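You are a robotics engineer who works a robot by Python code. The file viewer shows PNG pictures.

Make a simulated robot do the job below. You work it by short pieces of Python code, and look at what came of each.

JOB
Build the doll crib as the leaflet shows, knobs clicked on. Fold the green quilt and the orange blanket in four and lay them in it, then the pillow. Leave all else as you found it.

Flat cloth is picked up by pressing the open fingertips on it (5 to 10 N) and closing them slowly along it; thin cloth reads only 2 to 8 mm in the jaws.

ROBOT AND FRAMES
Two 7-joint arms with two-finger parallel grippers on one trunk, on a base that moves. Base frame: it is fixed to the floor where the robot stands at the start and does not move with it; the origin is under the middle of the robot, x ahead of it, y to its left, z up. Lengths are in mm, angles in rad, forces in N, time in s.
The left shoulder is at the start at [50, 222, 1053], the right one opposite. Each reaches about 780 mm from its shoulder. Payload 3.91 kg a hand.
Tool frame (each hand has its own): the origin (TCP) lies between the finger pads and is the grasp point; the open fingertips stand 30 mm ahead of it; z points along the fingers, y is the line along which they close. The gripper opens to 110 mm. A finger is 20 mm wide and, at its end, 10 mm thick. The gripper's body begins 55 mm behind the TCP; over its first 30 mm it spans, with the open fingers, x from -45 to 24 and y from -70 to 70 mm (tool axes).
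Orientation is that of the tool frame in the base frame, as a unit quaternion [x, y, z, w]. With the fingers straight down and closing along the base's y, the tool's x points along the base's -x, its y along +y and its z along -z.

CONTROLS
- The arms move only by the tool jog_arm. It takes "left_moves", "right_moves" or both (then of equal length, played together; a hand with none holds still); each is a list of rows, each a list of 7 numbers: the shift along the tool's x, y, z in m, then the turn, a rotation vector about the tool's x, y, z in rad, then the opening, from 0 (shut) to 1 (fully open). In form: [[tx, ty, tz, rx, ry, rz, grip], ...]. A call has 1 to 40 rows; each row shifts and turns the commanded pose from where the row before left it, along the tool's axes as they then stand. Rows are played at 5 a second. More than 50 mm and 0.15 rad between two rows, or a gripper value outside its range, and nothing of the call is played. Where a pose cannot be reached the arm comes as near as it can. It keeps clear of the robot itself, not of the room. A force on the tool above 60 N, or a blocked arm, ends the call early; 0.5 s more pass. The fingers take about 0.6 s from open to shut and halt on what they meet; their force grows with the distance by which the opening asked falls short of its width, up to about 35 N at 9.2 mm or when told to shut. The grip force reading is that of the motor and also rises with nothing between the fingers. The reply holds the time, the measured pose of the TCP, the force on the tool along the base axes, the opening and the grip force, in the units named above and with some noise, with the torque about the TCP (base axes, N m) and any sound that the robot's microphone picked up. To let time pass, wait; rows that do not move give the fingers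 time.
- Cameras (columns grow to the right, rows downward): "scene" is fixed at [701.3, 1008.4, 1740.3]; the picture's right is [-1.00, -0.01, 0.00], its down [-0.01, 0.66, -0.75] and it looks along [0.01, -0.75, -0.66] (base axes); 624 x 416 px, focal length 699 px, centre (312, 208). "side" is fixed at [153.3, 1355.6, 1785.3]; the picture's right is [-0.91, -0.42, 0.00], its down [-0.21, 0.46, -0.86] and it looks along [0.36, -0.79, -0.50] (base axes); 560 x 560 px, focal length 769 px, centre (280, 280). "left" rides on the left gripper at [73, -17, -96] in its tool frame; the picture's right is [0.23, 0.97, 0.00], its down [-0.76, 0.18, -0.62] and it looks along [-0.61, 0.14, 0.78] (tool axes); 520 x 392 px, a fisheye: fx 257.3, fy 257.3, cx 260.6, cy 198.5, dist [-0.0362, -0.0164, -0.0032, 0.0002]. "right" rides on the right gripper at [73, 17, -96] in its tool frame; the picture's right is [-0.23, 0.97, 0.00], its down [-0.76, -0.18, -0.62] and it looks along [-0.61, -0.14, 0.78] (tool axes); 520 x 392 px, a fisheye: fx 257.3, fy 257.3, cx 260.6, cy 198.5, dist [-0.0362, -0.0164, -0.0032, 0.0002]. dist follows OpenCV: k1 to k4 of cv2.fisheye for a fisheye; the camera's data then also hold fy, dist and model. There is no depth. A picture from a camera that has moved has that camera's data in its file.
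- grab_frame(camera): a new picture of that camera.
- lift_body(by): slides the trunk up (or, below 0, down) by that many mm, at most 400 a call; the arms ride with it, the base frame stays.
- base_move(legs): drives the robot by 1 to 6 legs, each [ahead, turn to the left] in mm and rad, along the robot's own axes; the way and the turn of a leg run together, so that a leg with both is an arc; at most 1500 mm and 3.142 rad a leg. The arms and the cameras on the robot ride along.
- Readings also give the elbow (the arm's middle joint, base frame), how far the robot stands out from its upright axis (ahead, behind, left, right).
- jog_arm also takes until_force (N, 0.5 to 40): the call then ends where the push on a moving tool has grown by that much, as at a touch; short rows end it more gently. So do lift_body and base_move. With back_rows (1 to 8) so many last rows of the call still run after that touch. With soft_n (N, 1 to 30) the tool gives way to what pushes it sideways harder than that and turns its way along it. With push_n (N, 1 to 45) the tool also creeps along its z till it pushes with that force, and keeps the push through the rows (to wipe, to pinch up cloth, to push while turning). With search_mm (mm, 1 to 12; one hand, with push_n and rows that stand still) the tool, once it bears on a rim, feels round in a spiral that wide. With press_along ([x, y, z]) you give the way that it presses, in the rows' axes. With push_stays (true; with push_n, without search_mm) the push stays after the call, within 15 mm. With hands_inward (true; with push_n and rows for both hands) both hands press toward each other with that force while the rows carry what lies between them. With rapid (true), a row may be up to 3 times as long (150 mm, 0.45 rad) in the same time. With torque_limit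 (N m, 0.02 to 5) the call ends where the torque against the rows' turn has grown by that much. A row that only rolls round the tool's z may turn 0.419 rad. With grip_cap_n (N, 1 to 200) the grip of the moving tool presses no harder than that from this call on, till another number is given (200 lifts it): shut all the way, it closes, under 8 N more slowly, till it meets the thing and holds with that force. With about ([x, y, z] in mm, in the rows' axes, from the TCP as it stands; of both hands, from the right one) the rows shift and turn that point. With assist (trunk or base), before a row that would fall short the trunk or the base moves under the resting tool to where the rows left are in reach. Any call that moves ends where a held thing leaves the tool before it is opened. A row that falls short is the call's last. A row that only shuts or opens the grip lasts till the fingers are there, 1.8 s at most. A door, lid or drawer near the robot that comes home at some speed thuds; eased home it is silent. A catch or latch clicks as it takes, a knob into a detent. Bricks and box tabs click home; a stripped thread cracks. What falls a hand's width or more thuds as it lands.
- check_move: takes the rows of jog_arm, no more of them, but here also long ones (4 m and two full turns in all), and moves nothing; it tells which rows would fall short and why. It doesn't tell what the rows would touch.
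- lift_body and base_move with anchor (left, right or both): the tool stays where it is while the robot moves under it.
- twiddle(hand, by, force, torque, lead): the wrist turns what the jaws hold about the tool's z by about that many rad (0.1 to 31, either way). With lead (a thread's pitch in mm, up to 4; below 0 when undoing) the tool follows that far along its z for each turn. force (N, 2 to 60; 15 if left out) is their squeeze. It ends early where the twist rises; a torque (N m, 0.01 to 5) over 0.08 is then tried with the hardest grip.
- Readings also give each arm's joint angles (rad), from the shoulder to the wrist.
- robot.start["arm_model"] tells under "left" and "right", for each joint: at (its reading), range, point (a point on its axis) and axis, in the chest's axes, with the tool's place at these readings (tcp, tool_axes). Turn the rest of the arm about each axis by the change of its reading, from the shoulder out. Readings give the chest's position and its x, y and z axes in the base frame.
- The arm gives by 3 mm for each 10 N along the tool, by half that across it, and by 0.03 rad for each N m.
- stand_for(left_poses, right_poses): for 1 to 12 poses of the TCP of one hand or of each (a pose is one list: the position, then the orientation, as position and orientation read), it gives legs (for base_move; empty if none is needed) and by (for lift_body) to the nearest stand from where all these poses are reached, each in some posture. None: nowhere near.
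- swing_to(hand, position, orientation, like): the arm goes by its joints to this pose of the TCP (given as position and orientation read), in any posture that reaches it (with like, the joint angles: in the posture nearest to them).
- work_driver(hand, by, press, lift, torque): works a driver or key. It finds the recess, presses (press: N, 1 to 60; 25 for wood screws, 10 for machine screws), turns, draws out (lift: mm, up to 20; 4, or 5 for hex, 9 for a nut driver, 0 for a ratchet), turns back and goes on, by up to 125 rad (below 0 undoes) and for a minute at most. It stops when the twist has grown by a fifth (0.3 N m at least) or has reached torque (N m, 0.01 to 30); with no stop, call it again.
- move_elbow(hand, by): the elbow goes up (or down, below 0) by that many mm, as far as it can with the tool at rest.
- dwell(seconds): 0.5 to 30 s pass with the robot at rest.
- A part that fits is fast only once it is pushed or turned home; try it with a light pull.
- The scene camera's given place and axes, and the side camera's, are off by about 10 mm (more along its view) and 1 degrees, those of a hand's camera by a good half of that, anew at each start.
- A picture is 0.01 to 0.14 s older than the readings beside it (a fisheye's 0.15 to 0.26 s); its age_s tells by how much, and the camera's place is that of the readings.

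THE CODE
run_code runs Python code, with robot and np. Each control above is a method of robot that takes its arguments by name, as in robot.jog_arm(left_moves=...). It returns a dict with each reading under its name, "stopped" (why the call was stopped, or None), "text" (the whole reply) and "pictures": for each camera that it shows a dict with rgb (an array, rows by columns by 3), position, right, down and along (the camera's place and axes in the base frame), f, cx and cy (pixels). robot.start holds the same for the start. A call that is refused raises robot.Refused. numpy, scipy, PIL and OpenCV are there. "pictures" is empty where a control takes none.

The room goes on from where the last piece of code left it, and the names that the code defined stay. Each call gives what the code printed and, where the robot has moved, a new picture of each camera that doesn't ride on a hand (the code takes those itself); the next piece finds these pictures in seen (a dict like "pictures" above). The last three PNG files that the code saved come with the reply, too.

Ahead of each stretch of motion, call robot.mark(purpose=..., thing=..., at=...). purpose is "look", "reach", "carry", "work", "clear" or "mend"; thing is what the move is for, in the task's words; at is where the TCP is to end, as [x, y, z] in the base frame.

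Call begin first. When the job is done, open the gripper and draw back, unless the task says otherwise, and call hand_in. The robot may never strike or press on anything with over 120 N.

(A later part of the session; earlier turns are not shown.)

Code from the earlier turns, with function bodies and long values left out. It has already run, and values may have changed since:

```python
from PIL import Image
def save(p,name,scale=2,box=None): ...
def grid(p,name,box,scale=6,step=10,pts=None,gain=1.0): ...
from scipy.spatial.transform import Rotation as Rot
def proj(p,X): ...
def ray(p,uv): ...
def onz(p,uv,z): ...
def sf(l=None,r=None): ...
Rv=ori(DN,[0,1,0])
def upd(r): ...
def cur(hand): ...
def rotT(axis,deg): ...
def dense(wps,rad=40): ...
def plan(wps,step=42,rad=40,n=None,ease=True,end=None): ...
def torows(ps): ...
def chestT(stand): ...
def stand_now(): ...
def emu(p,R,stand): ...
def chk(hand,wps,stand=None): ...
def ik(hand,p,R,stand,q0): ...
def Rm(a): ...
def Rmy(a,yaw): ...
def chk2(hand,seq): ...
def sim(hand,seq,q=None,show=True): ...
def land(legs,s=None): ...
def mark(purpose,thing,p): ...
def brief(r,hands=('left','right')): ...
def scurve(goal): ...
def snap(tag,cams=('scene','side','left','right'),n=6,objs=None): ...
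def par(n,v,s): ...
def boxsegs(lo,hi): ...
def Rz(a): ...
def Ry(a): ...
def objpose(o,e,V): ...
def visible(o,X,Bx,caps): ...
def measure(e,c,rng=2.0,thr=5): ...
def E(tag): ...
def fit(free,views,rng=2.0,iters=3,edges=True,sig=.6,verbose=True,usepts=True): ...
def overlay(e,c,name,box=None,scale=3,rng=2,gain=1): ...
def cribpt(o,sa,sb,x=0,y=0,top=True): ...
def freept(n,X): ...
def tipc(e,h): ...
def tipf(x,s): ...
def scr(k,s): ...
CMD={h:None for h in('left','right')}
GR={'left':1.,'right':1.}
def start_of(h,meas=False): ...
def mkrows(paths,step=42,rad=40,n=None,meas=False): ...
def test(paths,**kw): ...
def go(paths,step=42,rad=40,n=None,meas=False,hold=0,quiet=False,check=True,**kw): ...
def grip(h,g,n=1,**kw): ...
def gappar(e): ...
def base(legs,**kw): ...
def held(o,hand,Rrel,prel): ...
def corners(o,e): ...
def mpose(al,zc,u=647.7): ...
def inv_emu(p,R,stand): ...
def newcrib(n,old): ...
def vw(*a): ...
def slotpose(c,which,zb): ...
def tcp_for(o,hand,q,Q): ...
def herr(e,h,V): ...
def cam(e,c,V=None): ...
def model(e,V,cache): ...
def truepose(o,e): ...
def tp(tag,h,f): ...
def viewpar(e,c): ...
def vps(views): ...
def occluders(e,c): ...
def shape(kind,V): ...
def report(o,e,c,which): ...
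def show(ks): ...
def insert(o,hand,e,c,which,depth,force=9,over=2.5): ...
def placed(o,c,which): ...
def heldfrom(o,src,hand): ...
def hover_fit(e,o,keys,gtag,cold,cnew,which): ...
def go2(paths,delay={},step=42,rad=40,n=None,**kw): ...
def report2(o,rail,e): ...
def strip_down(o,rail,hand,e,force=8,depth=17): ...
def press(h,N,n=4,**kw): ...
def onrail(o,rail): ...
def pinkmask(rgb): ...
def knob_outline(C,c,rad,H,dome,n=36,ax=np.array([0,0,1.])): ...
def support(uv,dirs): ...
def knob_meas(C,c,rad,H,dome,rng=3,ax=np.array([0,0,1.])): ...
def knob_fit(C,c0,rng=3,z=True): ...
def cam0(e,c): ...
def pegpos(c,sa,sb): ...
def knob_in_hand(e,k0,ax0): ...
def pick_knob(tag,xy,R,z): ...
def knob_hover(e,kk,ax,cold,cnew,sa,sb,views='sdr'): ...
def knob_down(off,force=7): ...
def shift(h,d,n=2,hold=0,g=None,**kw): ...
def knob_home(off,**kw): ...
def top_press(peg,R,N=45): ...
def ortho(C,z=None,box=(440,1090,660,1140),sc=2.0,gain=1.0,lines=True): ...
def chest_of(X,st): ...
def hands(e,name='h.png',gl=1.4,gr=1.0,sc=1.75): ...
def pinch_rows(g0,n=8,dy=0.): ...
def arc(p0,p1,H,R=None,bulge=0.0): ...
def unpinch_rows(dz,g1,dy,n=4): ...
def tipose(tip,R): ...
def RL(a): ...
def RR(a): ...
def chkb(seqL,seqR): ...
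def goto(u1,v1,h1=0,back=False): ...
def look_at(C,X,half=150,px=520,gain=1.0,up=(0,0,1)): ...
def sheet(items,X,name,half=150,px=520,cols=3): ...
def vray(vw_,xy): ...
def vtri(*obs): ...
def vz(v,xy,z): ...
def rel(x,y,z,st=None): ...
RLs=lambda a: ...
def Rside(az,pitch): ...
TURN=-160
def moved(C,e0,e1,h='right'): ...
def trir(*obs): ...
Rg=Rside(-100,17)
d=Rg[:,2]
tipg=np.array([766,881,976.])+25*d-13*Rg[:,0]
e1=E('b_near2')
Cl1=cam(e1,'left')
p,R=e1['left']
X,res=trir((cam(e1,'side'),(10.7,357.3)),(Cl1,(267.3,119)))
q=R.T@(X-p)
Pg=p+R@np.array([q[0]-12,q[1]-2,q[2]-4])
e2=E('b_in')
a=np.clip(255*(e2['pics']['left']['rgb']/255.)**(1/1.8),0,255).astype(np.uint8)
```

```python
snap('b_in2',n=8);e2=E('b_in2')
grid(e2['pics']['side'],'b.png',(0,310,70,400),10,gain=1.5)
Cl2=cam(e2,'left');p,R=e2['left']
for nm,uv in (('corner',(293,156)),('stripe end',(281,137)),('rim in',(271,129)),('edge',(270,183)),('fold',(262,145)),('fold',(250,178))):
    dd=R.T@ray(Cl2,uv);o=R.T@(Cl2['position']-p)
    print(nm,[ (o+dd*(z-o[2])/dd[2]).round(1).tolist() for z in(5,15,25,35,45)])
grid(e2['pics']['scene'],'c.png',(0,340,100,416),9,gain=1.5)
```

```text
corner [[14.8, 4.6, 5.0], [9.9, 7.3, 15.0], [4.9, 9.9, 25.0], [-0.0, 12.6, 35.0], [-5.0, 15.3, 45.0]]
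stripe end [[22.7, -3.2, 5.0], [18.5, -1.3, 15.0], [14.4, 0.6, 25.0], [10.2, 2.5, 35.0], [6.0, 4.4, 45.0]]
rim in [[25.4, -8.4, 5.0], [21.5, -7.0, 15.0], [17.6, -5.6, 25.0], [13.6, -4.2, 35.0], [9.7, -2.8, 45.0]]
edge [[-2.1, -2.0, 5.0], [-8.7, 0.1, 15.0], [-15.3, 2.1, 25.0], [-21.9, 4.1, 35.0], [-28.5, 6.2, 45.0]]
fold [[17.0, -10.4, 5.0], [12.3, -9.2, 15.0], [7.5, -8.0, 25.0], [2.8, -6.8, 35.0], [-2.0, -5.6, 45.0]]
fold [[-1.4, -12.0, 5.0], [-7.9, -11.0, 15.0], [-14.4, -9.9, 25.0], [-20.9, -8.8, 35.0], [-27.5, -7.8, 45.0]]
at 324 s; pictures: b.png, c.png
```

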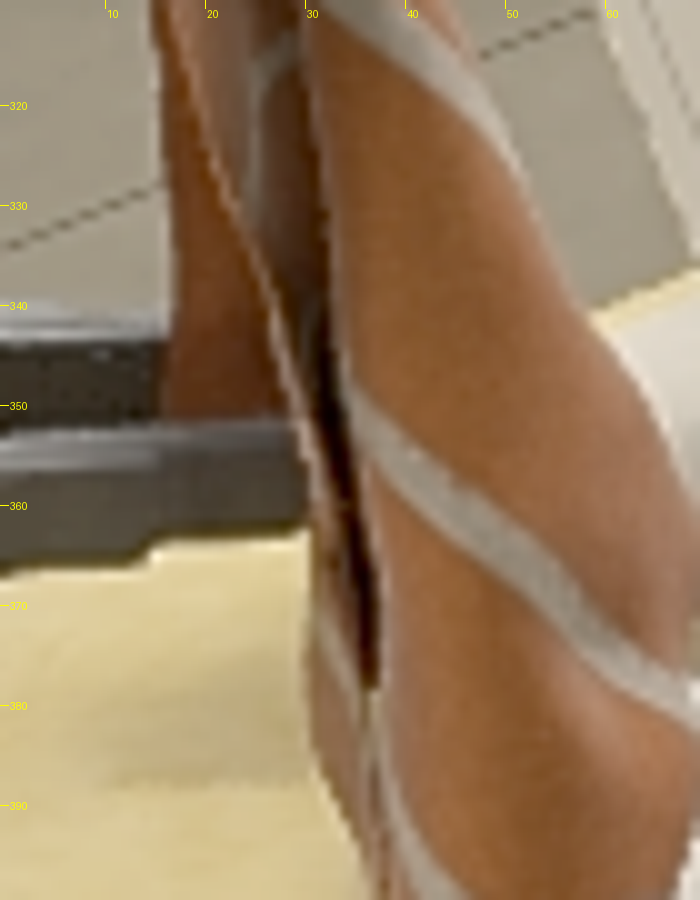

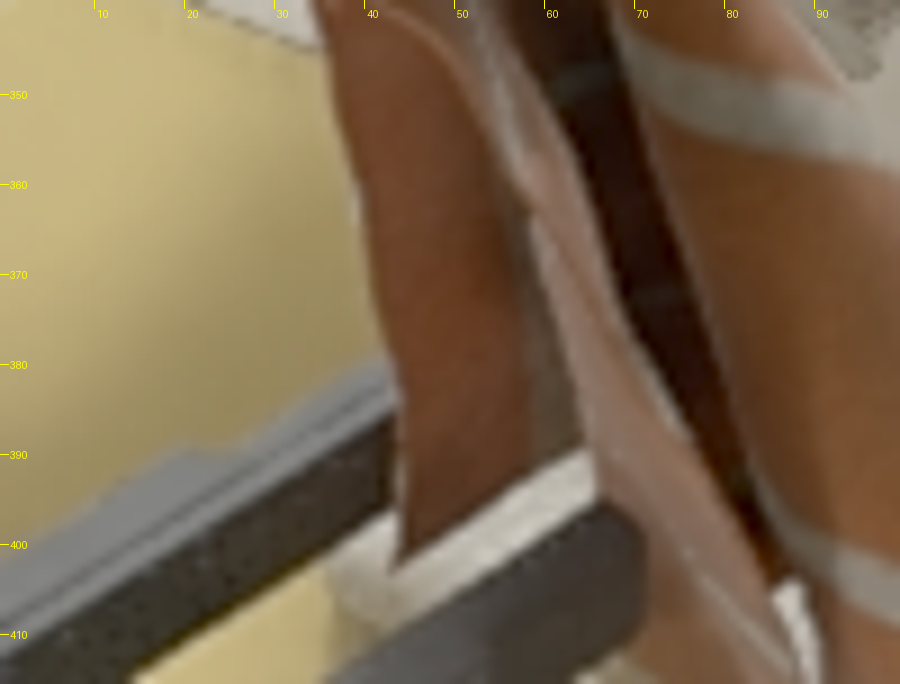

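```python
X,res=trir((cam(e2,'scene'),(43.3,403.3)),(Cl2,(293,156)));print(X,res,R.T@(X-p))
rows=[[0,0,-.007,0,0,0,.24],[0,.006,-.004,0,0,0,.16],[0,.003,.004,0,0,0,.16],[0,0,.005,0,0,0,.16],[0,0,.004,0,0,0,.16],[0,0,0,0,0,0,.16]]
r=upd(robot.jog_arm(left_moves=rows));GR['left']=.16;CMD['left']=None;brief(r,['left'])
snap('b_in3',n=6);e3=E('b_in3')
a=np.clip(255*(e3['pics']['left']['rgb']/255.)**(1/1.8),0,255).astype(np.uint8)
grid(a,'a.png',(190,60,360,240),6)
grid(e3['pics']['scene'],'c.png',(0,340,100,416),9,gain=1.5)
```

```text
[764.9 876.4 976.2] [0.3, 0.3] [10.22  6.87 14.67]
t 325.0 stopped: None
  left [768.8 885.1 989. ] z [-0.163, -0.943, -0.29] x [0.054, 0.285, -0.957] F [1.  1.6 6.1] M [ 0.73 -0.09 -0.05] gap 17.3 0.0 q [1.203, 0.365, -1.241, 0.969, 2.45, -1.182, -1.497]
  > left joints allow a turn about the tool's z of: [1.571, -4.538]
at 326 s; pictures: scene, side, a.png, c.png
```

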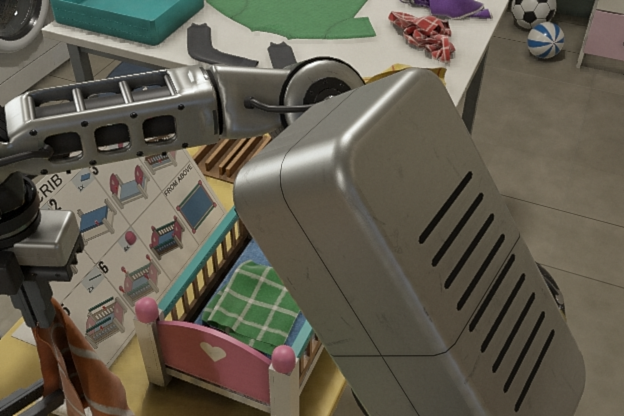

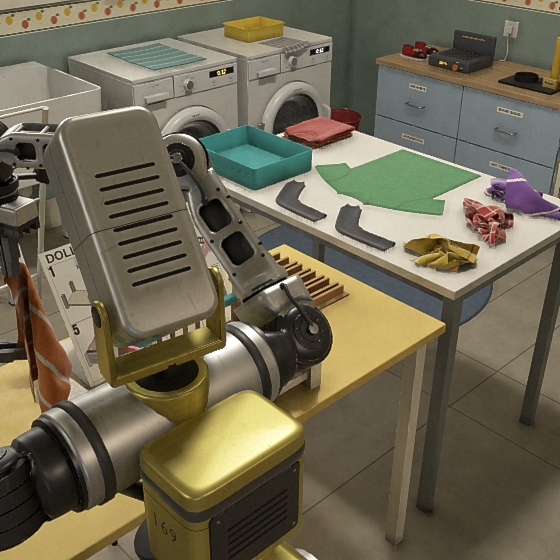

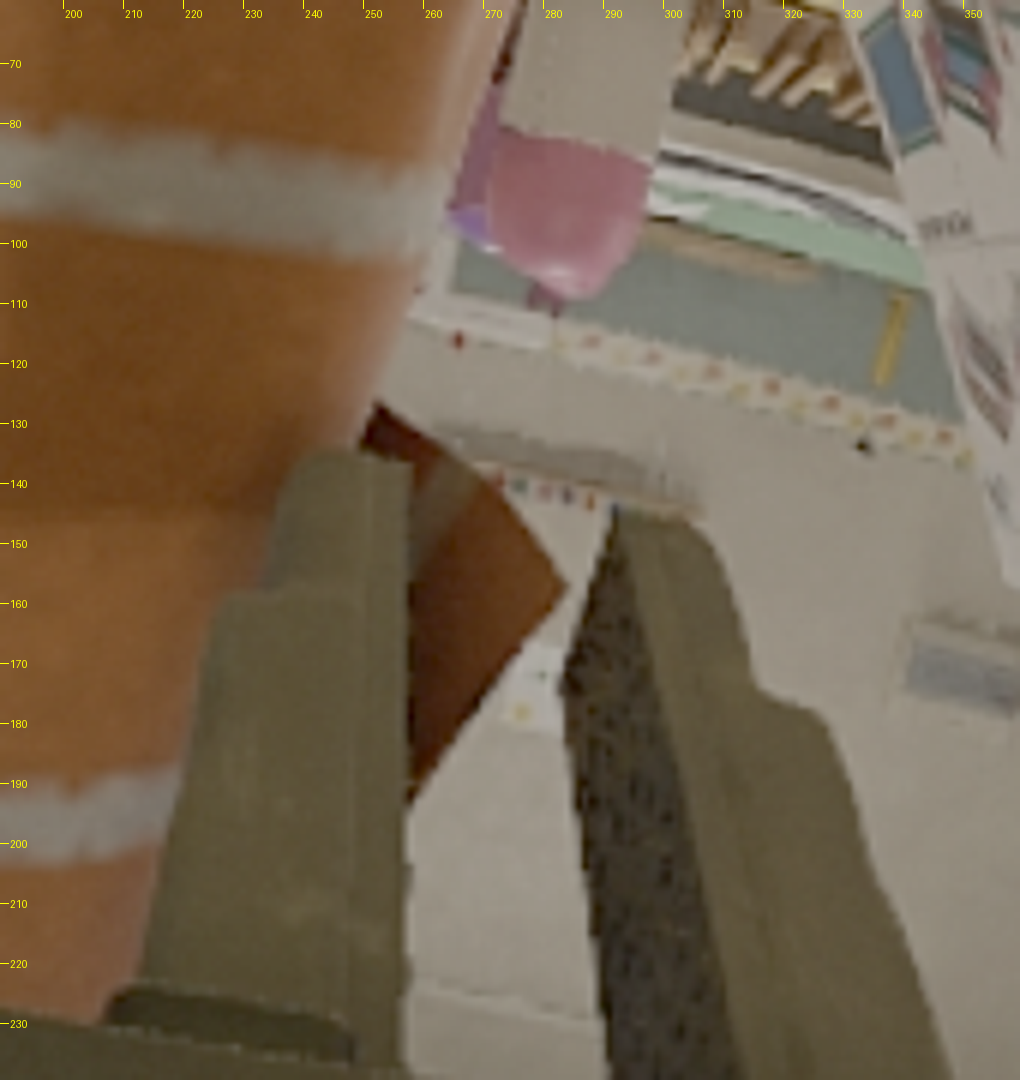

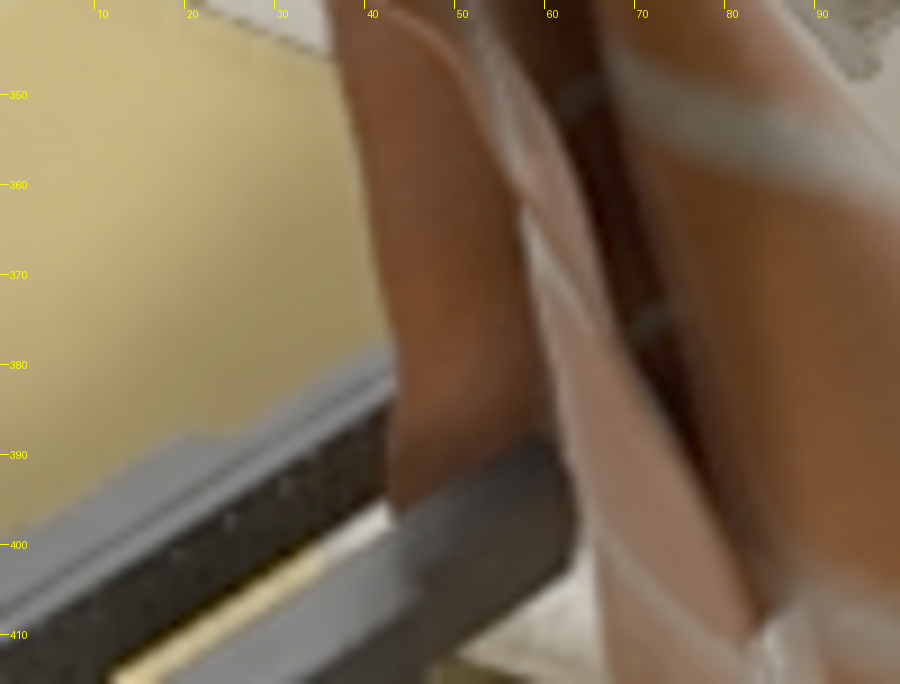

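```python
rows=[[0,0,.004,0,0,0,.16],[0,0,0,0,0,0,0],[0,0,0,0,0,0,0]]
r=upd(robot.jog_arm(left_moves=rows));GR['left']=0;CMD['left']=None;brief(r,['left'])
snap('b_grip2',n=6);e3=E('b_grip2')
a=np.clip(255*(e3['pics']['left']['rgb']/255.)**(1/1.8),0,255).astype(np.uint8)
grid(a,'a.png',(190,60,360,240),6)
grid(e3['pics']['scene'],'c.png',(0,340,100,416),9,gain=1.5)
```

```text
t 326.9 stopped: None
  left [767.9 881.8 987.7] z [-0.164, -0.943, -0.289] x [0.053, 0.284, -0.957] F [1.4 1.8 5.8] M [ 0.75 -0.03 -0.23] gap 1.9 35.0 q [1.199, 0.358, -1.241, 0.969, 2.447, -1.176, -1.497]
  > left joints allow a turn about the tool's z of: [1.571, -4.538]
at 328 s; pictures: scene, side, a.png, c.png
```

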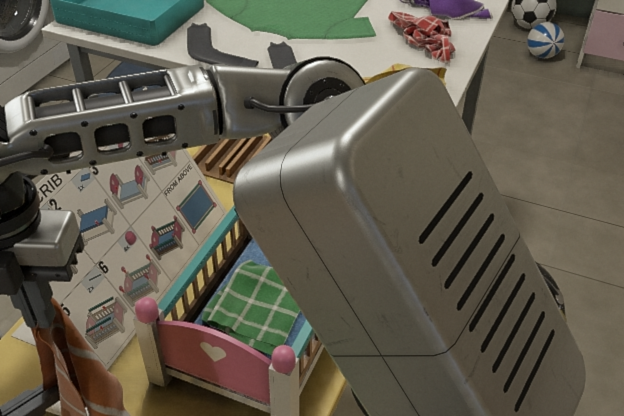

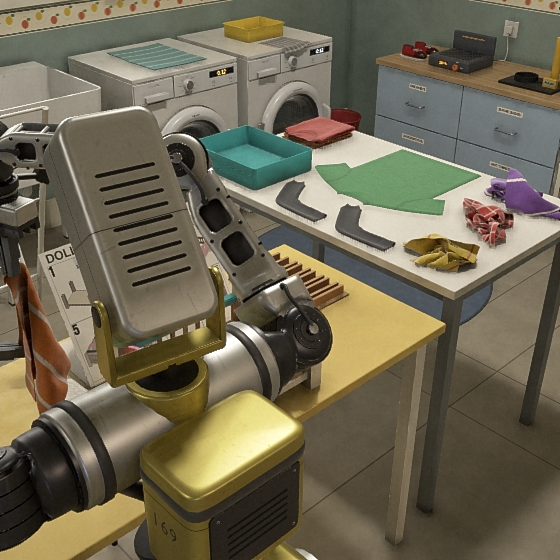

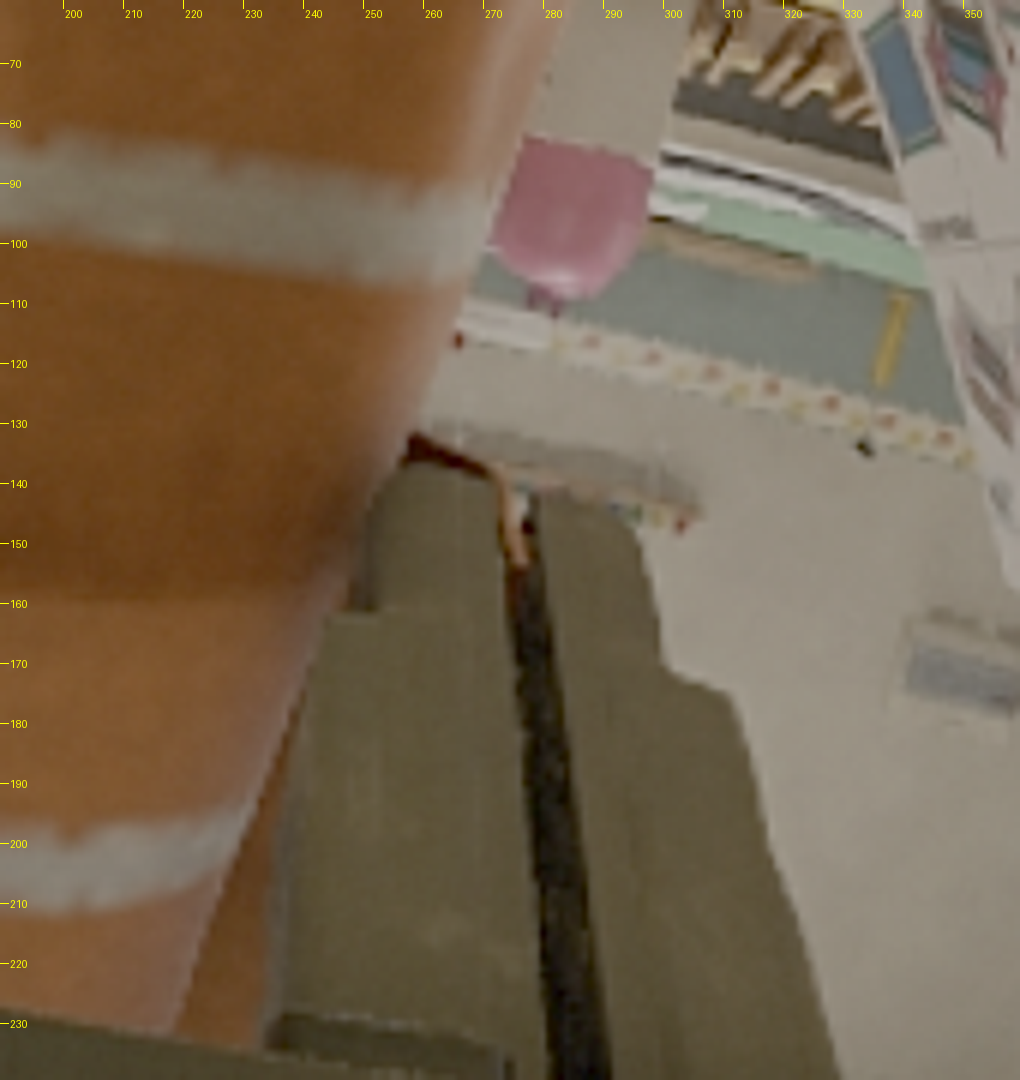

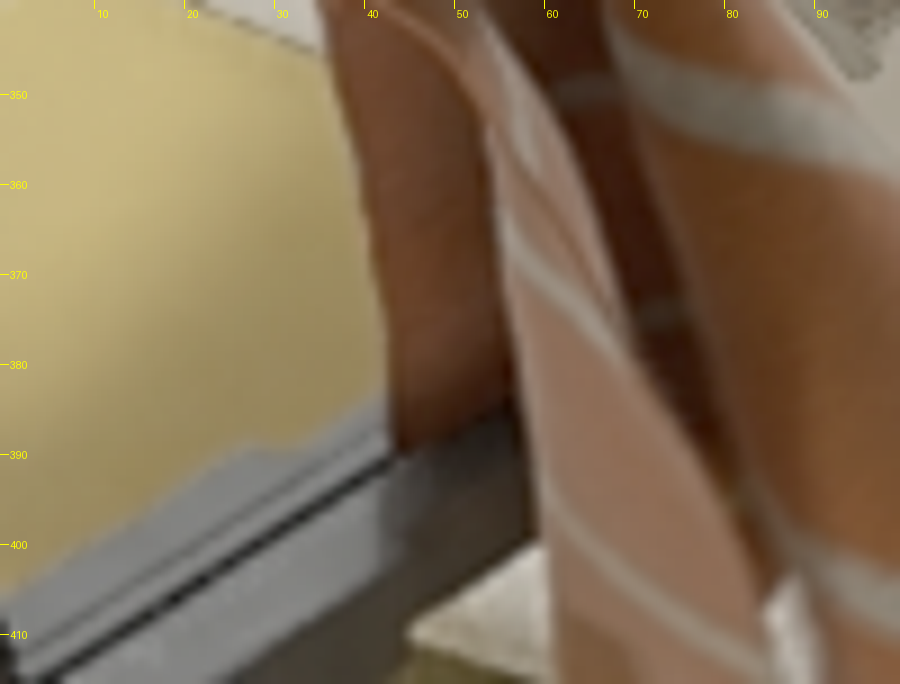

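```python
from scipy.spatial.transform import Slerp
pr,Rr0=cur('right');pl,Rl0=cur('left');tr0=pr+Rr0[:,2]*30;tl0=pl+Rl0[:,2]*27
dv=tl0-tr0;rad0=np.linalg.norm(dv);az0=np.arctan2(dv[1],dv[0]);el0=np.arcsin(dv[2]/rad0);print(dv,rad0,np.degrees([az0,el0]))
tr1=np.array([560,800,1068.]);D1=190
SL=Slerp([0,1],Rot.from_matrix([Rl0,Rv]))
Lp=[];Rp=[]
for s in np.linspace(0,1,9)[1:]:
    tr=tr0+(tr1-tr0)*np.array([s**1.5,s,s**1.3]);Rr_=rotT([0,0,1],TURN*(1-s))@Rv
    az=az0+(np.pi/2-az0)*(1-(1-s)**2);el=el0*(1-s);rr=rad0+(D1-rad0)*min(1,2*s)-8*np.sin(np.pi*s)
    tl=tr+rr*np.array([np.cos(el)*np.cos(az),np.cos(el)*np.sin(az),np.sin(el)]);Rl_=SL(s).as_matrix()
    Rp.append((tr-Rr_[:,2]*30,Rr_));Lp.append((tl-Rl_[:,2]*30,Rl_))
# rows sampled in step for both hands
def sync_rows(L,R_,n,gl=0,gr=0):
    out={}
    w=np.ones(n);w[0]=.55;w[-1]=.45;s=np.r_[0,np.cumsum(w)]/w.sum()
    for h,W,g in(('left',L,gl),('right',R_,gr)):
        W=[cur(h)]+[(np.array(a,float),b) for a,b in W];t=np.linspace(0,1,len(W))
        from scipy.interpolate import PchipInterpolator as PI
        P=PI(t,np.array([a for a,b in W]))(s);Q=Slerp(t,Rot.from_matrix([b for a,b in W]))(np.clip(s,0,1)).as_matrix()
        out[h+'_moves']=torows([(a,b,g) for a,b in zip(P,Q)])
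    return out
rows=sync_rows(Lp,Rp,22)
for k in rows: A=np.array(rows[k]);print(k,np.linalg.norm(A[:,:3],axis=1).max(),np.linalg.norm(A[:,3:6],axis=1).max())
print(robot.check_move(**rows)['text']);print(np.round([a for a,b in Lp]))
```

```text
[  58.16  -23.51 -190.41] 200.47363965863335 [-22.01 -71.77]
left_moves 0.01909135619565871 0.06132461220322542
right_moves 0.01250899194499879 0.13297746681861586
every row is in reach
[[ 792.  903. 1003.]
 [ 790.  935. 1018.]
 [ 766.  966. 1032.]
 [ 725.  988. 1046.]
 [ 679. 1000. 1059.]
 [ 633. 1003. 1072.]
 [ 592.  999. 1085.]
 [ 560.  990. 1098.]]
at 328 s; pictures: scene, side
```

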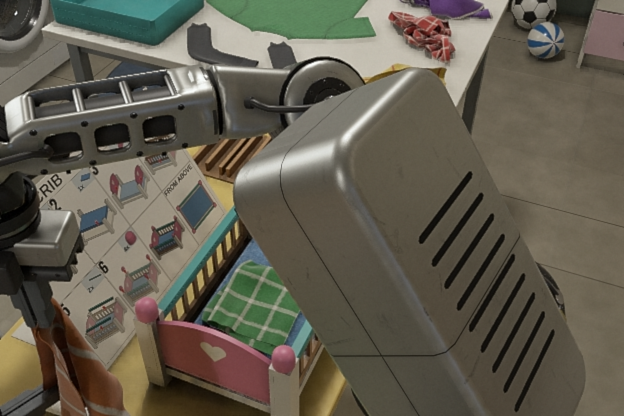

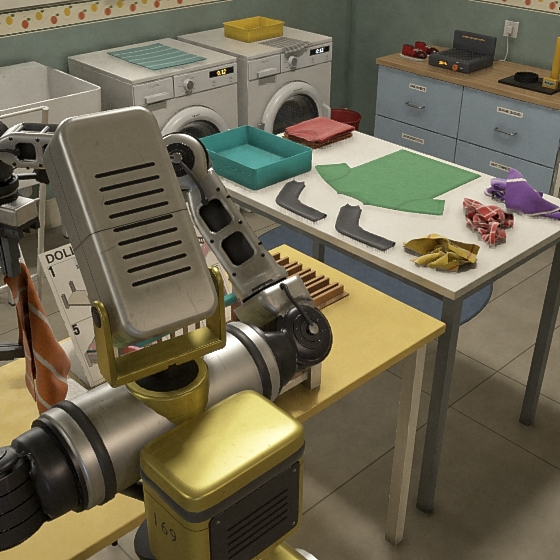

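```python
mark('work','orange blanket',Lp[-1][0])
for k in rows: rows[k]+=[[0,0,0,0,0,0,0]]*2
r=upd(robot.jog_arm(**rows));CMD['left']=CMD['right']=None;brief(r)
snap('b_open',n=6);e=E('b_open');hands(e)
save(e['pics']['side'],'d.png',5,(0,280,140,480))
```

```text
t 332.8 stopped: None
  left [ 560.3  989.7 1099.8] z [-0.003, 0.002, -1.0] x [0.005, 1.0, 0.002] F [0.8 0.3 1.9] M [ 0.17  0.2  -0.21] gap 1.9 35.2 q [2.026, 0.625, -1.599, 2.058, 2.012, -1.613, -0.131]
  right [ 559.4  799.6 1098.2] z [-0.001, -0.004, -1.0] x [0.0, 1.0, -0.004] F [-0.4  0.6  0.2] M [-0.09  0.11  0.06] gap 2.4 32.9 q [2.194, 0.585, -1.787, 2.049, -1.049, 1.477, -0.201]
  > left joints allow a turn about the tool's z of: [2.967, -3.84]
  > right joints allow a turn about the tool's z of: [3.84, -2.967]
at 335 s; pictures: scene, side, h.png, d.png
```

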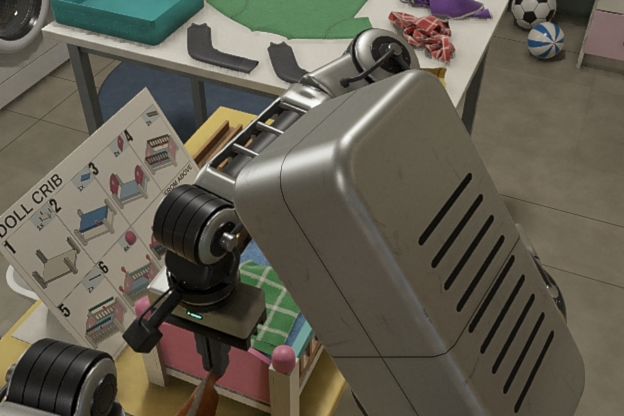

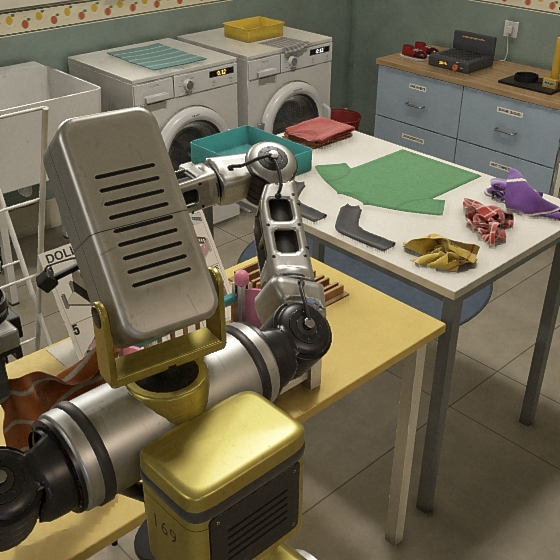

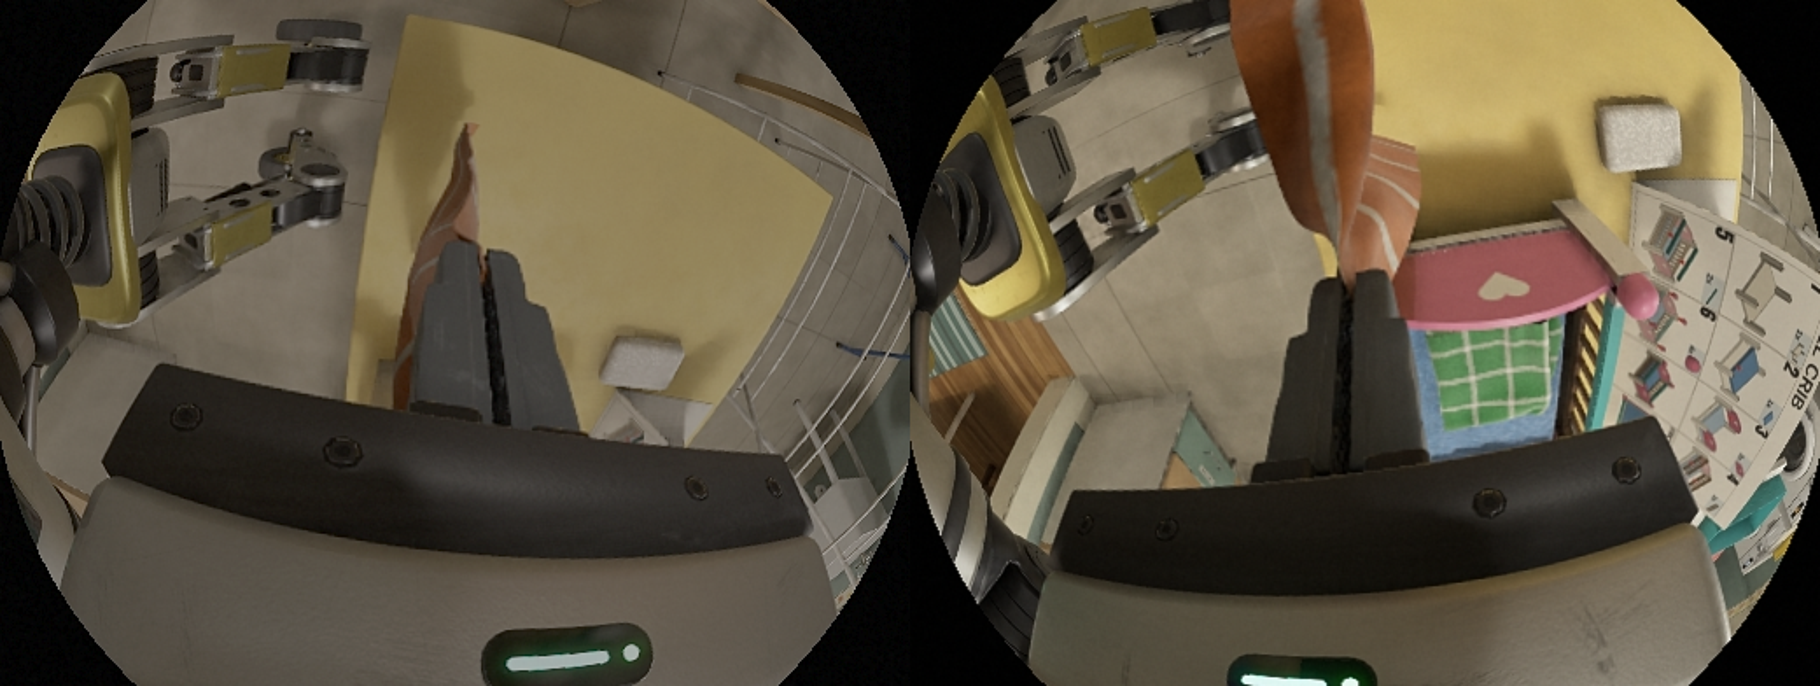

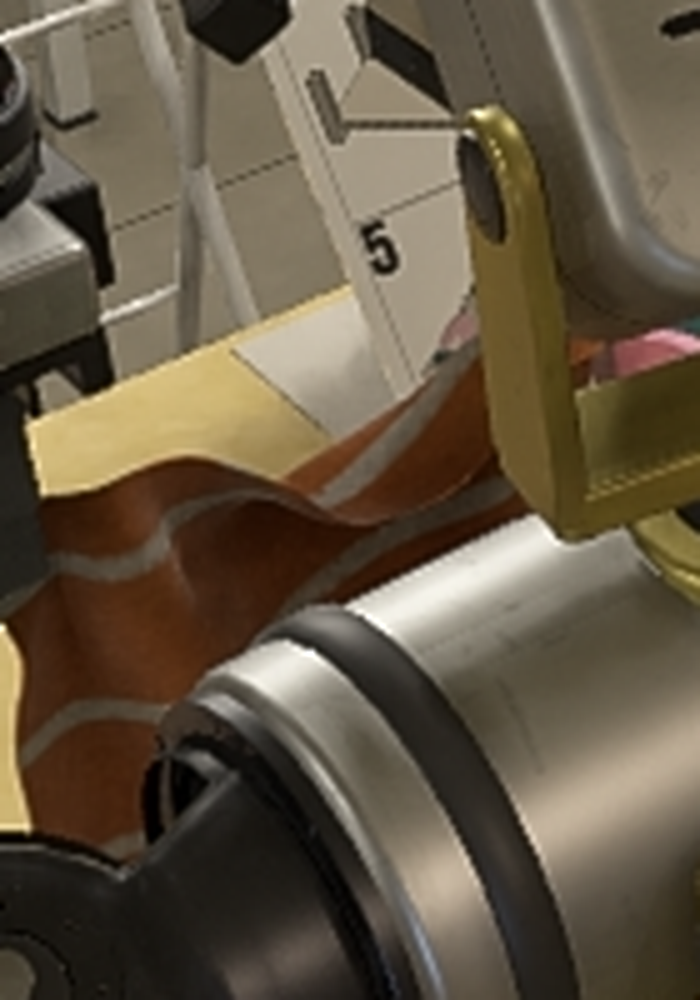

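```python
print(onz(cam(e,'right'),(289,84.6),815),onz(cam(e,'left'),(273,71),800))
p,R=cur('left')
r=go({'left':[((560,1005,1098),Rv)]},step=4,rad=1,meas=True,until_force=5,hold=1)
snap('b_open2',n=6);e=E('b_open2');hands(e)
save(e['pics']['side'],'d.png',5,(0,280,140,480))
```

```text
[602.86 779.3  815.  ] [571.99 997.45 800.  ]
t 337.1 stopped: None
  left [ 560.5 1004.8 1097.5] z [-0.003, -0.001, -1.0] x [0.0, 1.0, -0.001] F [0.5 0.1 2.9] M [ 0.13 -0.18 -0.04] gap 1.9 35.0 q [2.032, 0.679, -1.616, 2.086, 2.007, -1.609, -0.154]
  > left joints allow a turn about the tool's z of: [2.967, -3.665]
at 337 s; pictures: scene, side, h.png, d.png
```

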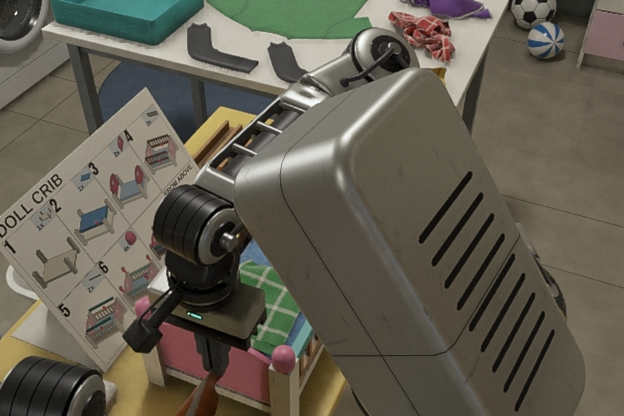

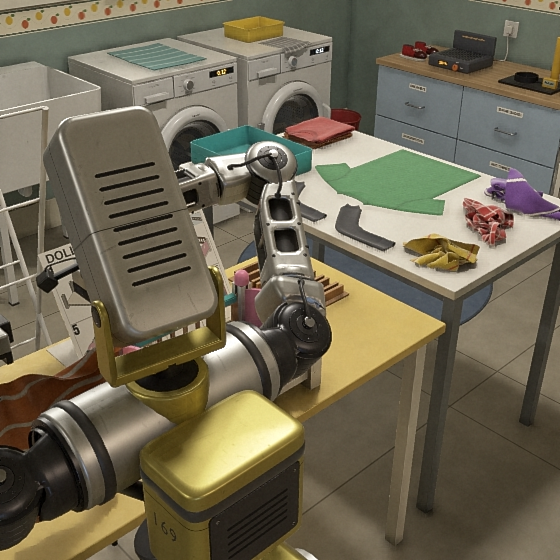

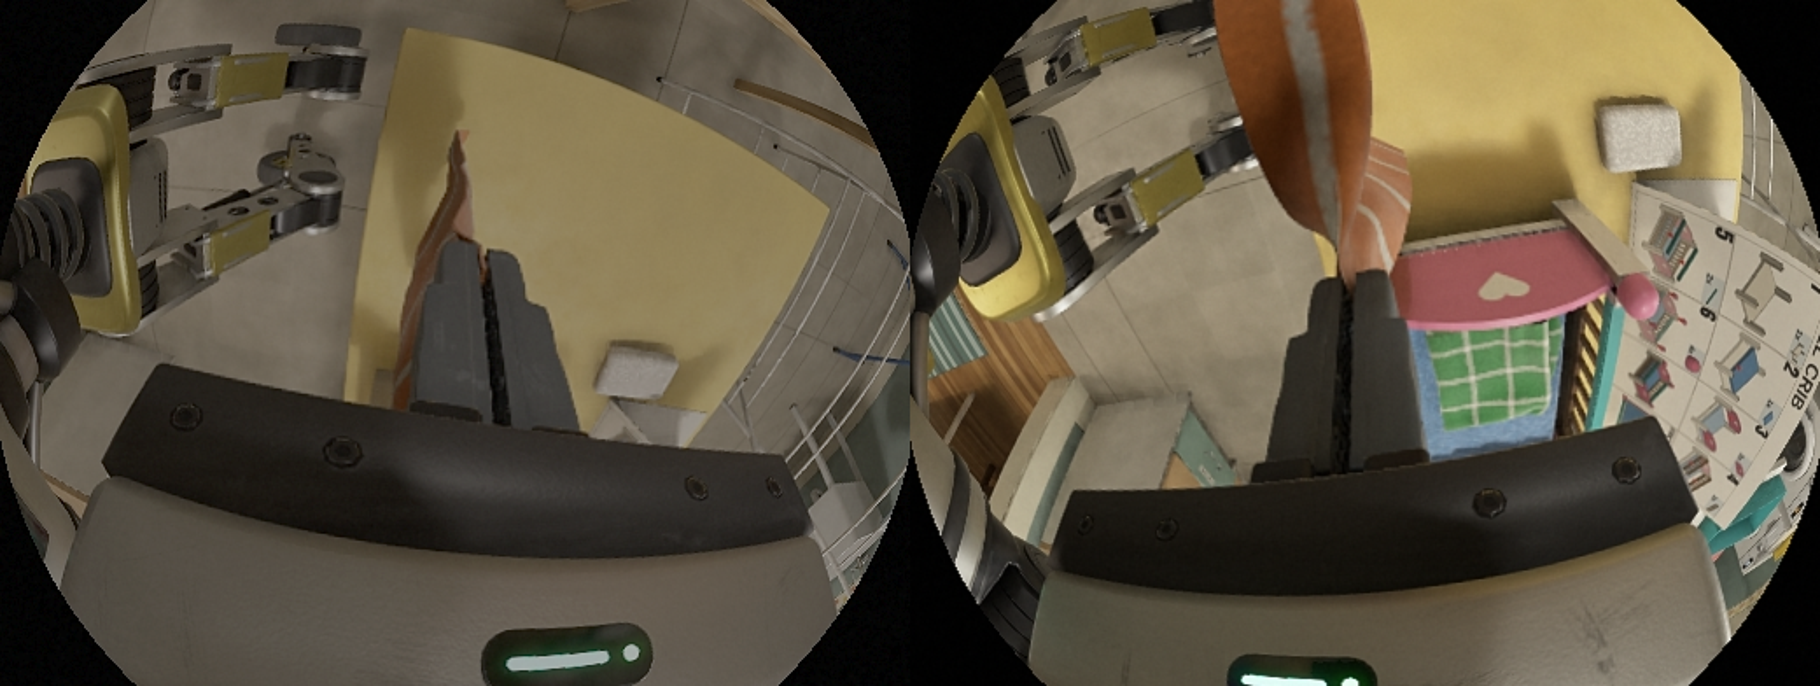

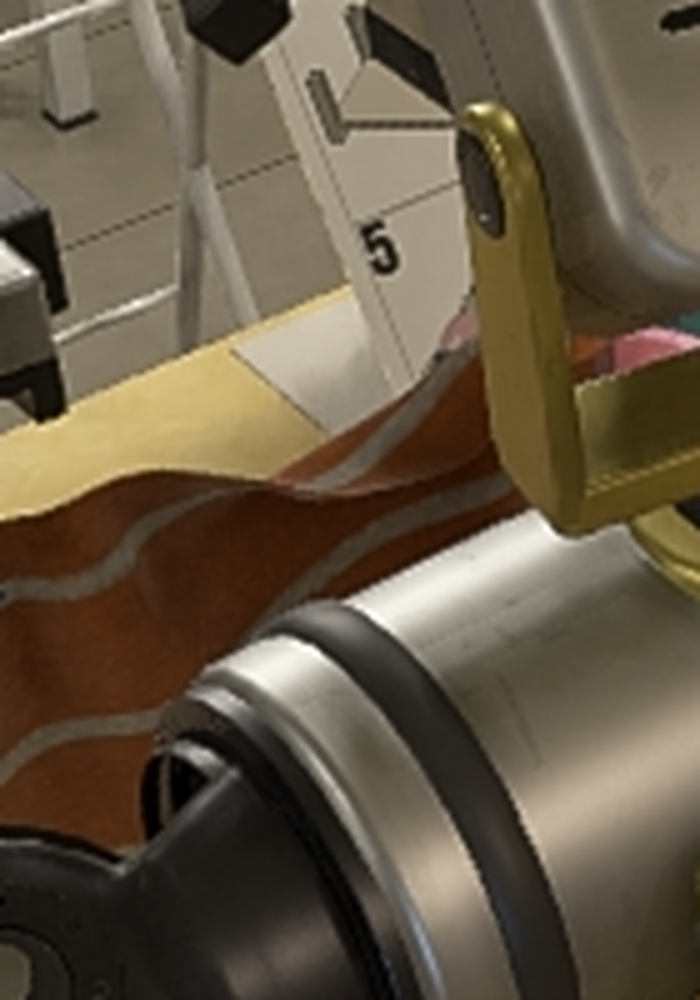

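```python
Wb=[(538,296),(542,285),(602,266),(650,226),(728,150)]
mark('work','orange blanket',(728,800,922))
r=go({'left':[((u,1006,791+h),Rv) for u,h in Wb],'right':[((u,800,791+h-18),Rv) for u,h in Wb]},step=20,rad=10,meas=True,hold=1)
snap('b_half',n=6);e=E('b_half');hands(e)
bx=(520,800,740,1070)
Image.fromarray(np.concatenate([ortho(cam(e,'left'),z=762,box=bx,sc=2.6,gain=1.5),ortho(cam(e,'right'),z=762,box=bx,sc=2.6)],1)).save('o.png')
```

```text
t 340.8 stopped: None
  left [ 727.6 1006.7  941.5] z [0.005, 0.004, -1.0] x [0.0, 1.0, 0.004] F [-0.3 -0.1  3.1] M [ 0.04 -0.02 -0.07] gap 1.9 34.9 q [1.684, 0.464, -1.833, 1.463, 1.689, -1.372, -0.588]
  right [728.3 799.9 923. ] z [0.002, 0.003, -1.0] x [0.003, 1.0, 0.003] F [-0.6 -0.2  0.8] M [-0.07 -0.09  0.01] gap 2.4 32.6 q [1.74, 0.353, -1.993, 1.4, -1.34, 1.243, -0.6]
  > left joints allow a turn about the tool's z of: [2.269, -3.84]
  > right joints allow a turn about the tool's z of: [3.84, -2.269]
at 341 s; pictures: scene, side, h.png, o.png
```

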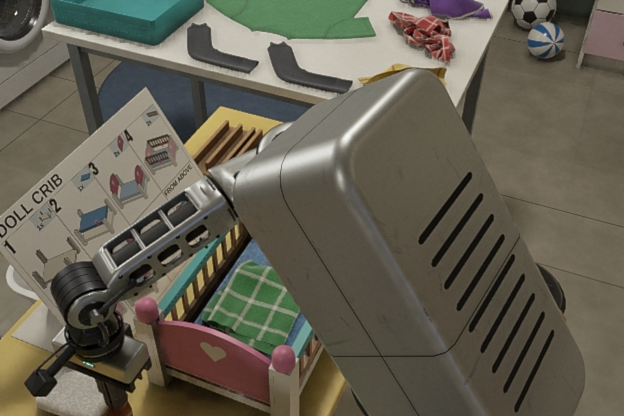

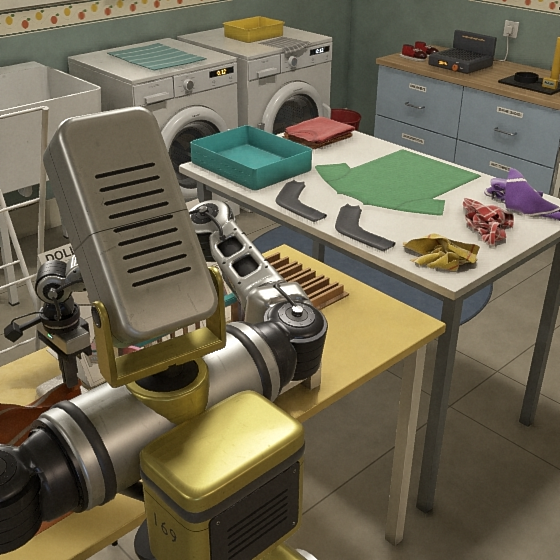

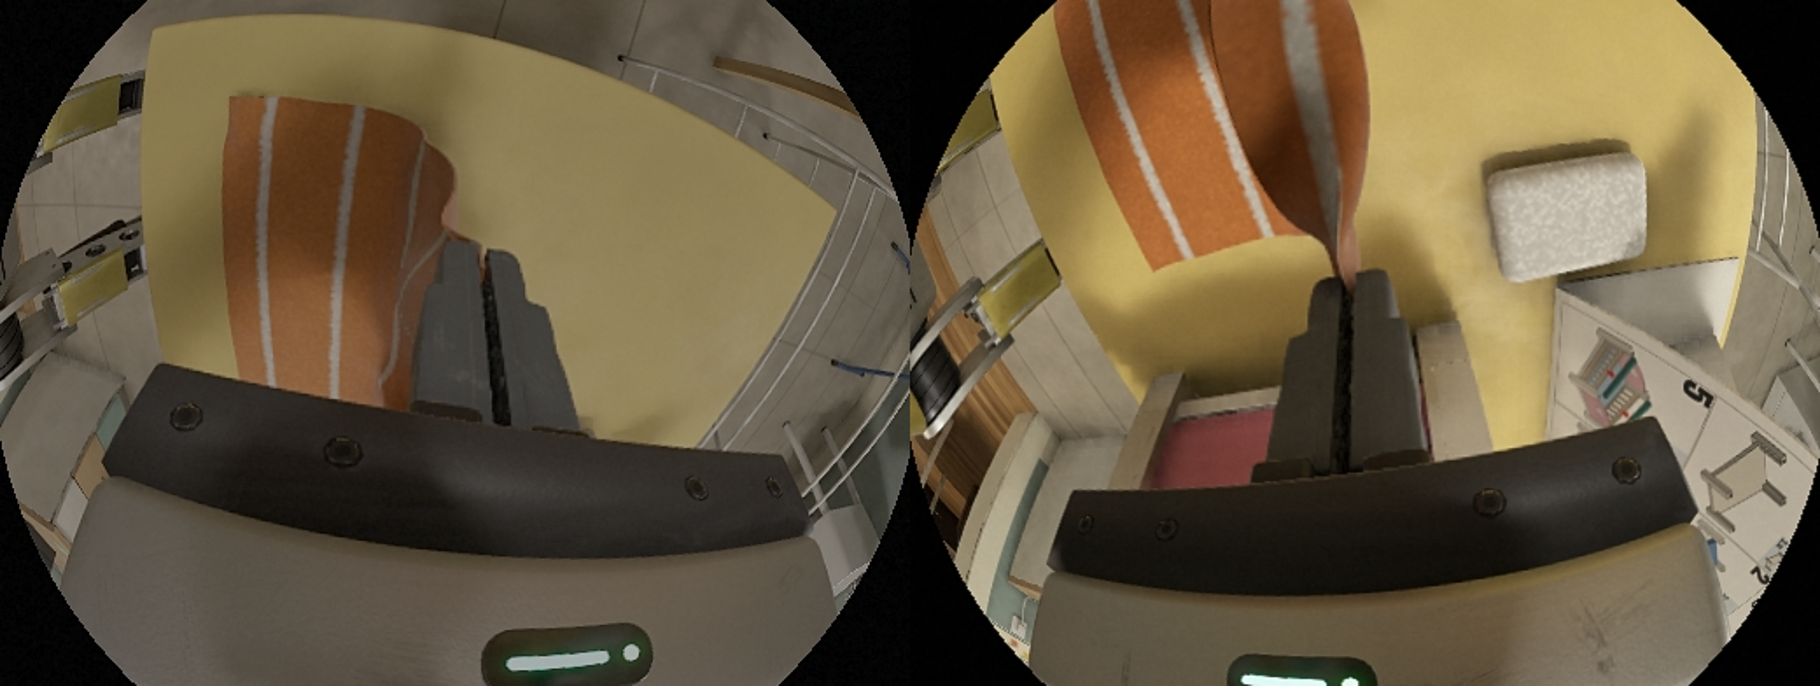

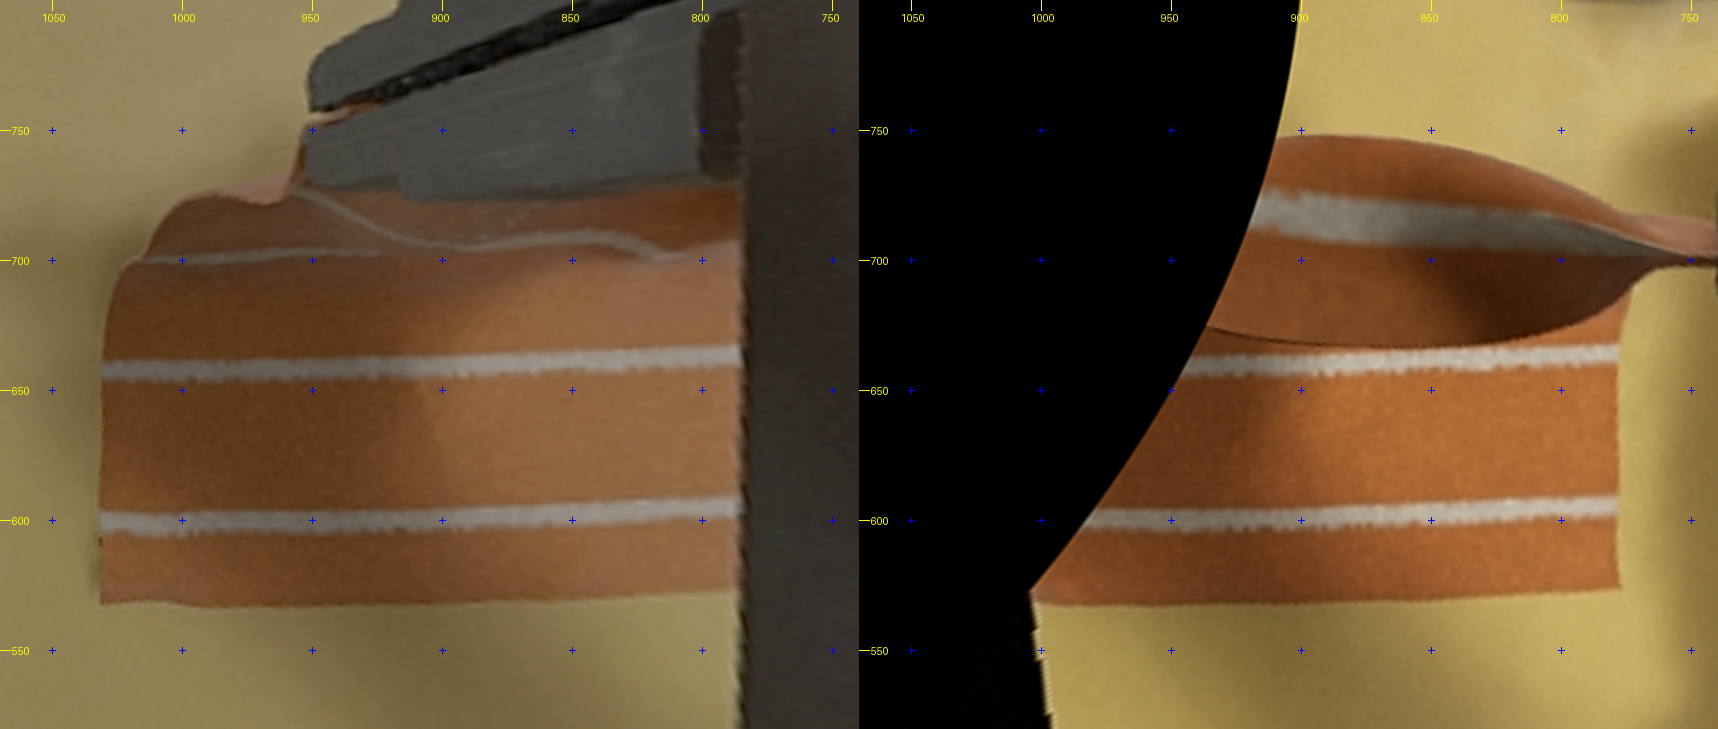

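```python
Lw=[(716,1010,134),(690,1013,112),(648,1016,72),(602,1018,23),(586,1018.5,8)]
Rw=[(718,799,116),(698,798,96),(664,797.5,61),(624,797,18),(612,797,4)]
mark('work','orange blanket',(612,797,795))
r=go({'left':[((u,v,791+h),Rv) for u,v,h in Lw],'right':[((u,v,791+h),Rv) for u,v,h in Rw]},step=15,rad=8,meas=True,hold=1)
snap('b_fold',n=6);e=E('b_fold');hands(e)
bx=(520,760,740,1070)
Image.fromarray(np.concatenate([ortho(cam(e,'left'),z=763,box=(520,760,920,1070),sc=4,gain=1.5),ortho(cam(e,'right'),z=763,box=(520,760,740,890),sc=4)],1)).save('o.png')
```

```text
t 344.3 stopped: None
  left [ 587.  1016.9  800.9] z [0.003, 0.001, -1.0] x [0.0, 1.0, 0.001] F [1.6 1.3 7. ] M [ 0.13 -0.15  0.17] gap 1.9 35.5 q [1.456, 0.604, -2.035, 1.934, 1.267, -1.121, -0.138]
  right [610.9 796.8 796. ] z [-0.002, 0.001, -1.0] x [0.0, 1.0, 0.001] F [-0.8 -0.1  0.4] M [ 0.06 -0.02  0.1 ] gap 2.4 32.9 q [1.585, 0.405, -2.192, 1.784, -1.702, 0.965, -0.166]
  > left joints allow a turn about the tool's z of: [2.967, -3.316]
  > right joints allow a turn about the tool's z of: [3.142, -2.793]
at 344 s; pictures: scene, side, h.png, o.png
```

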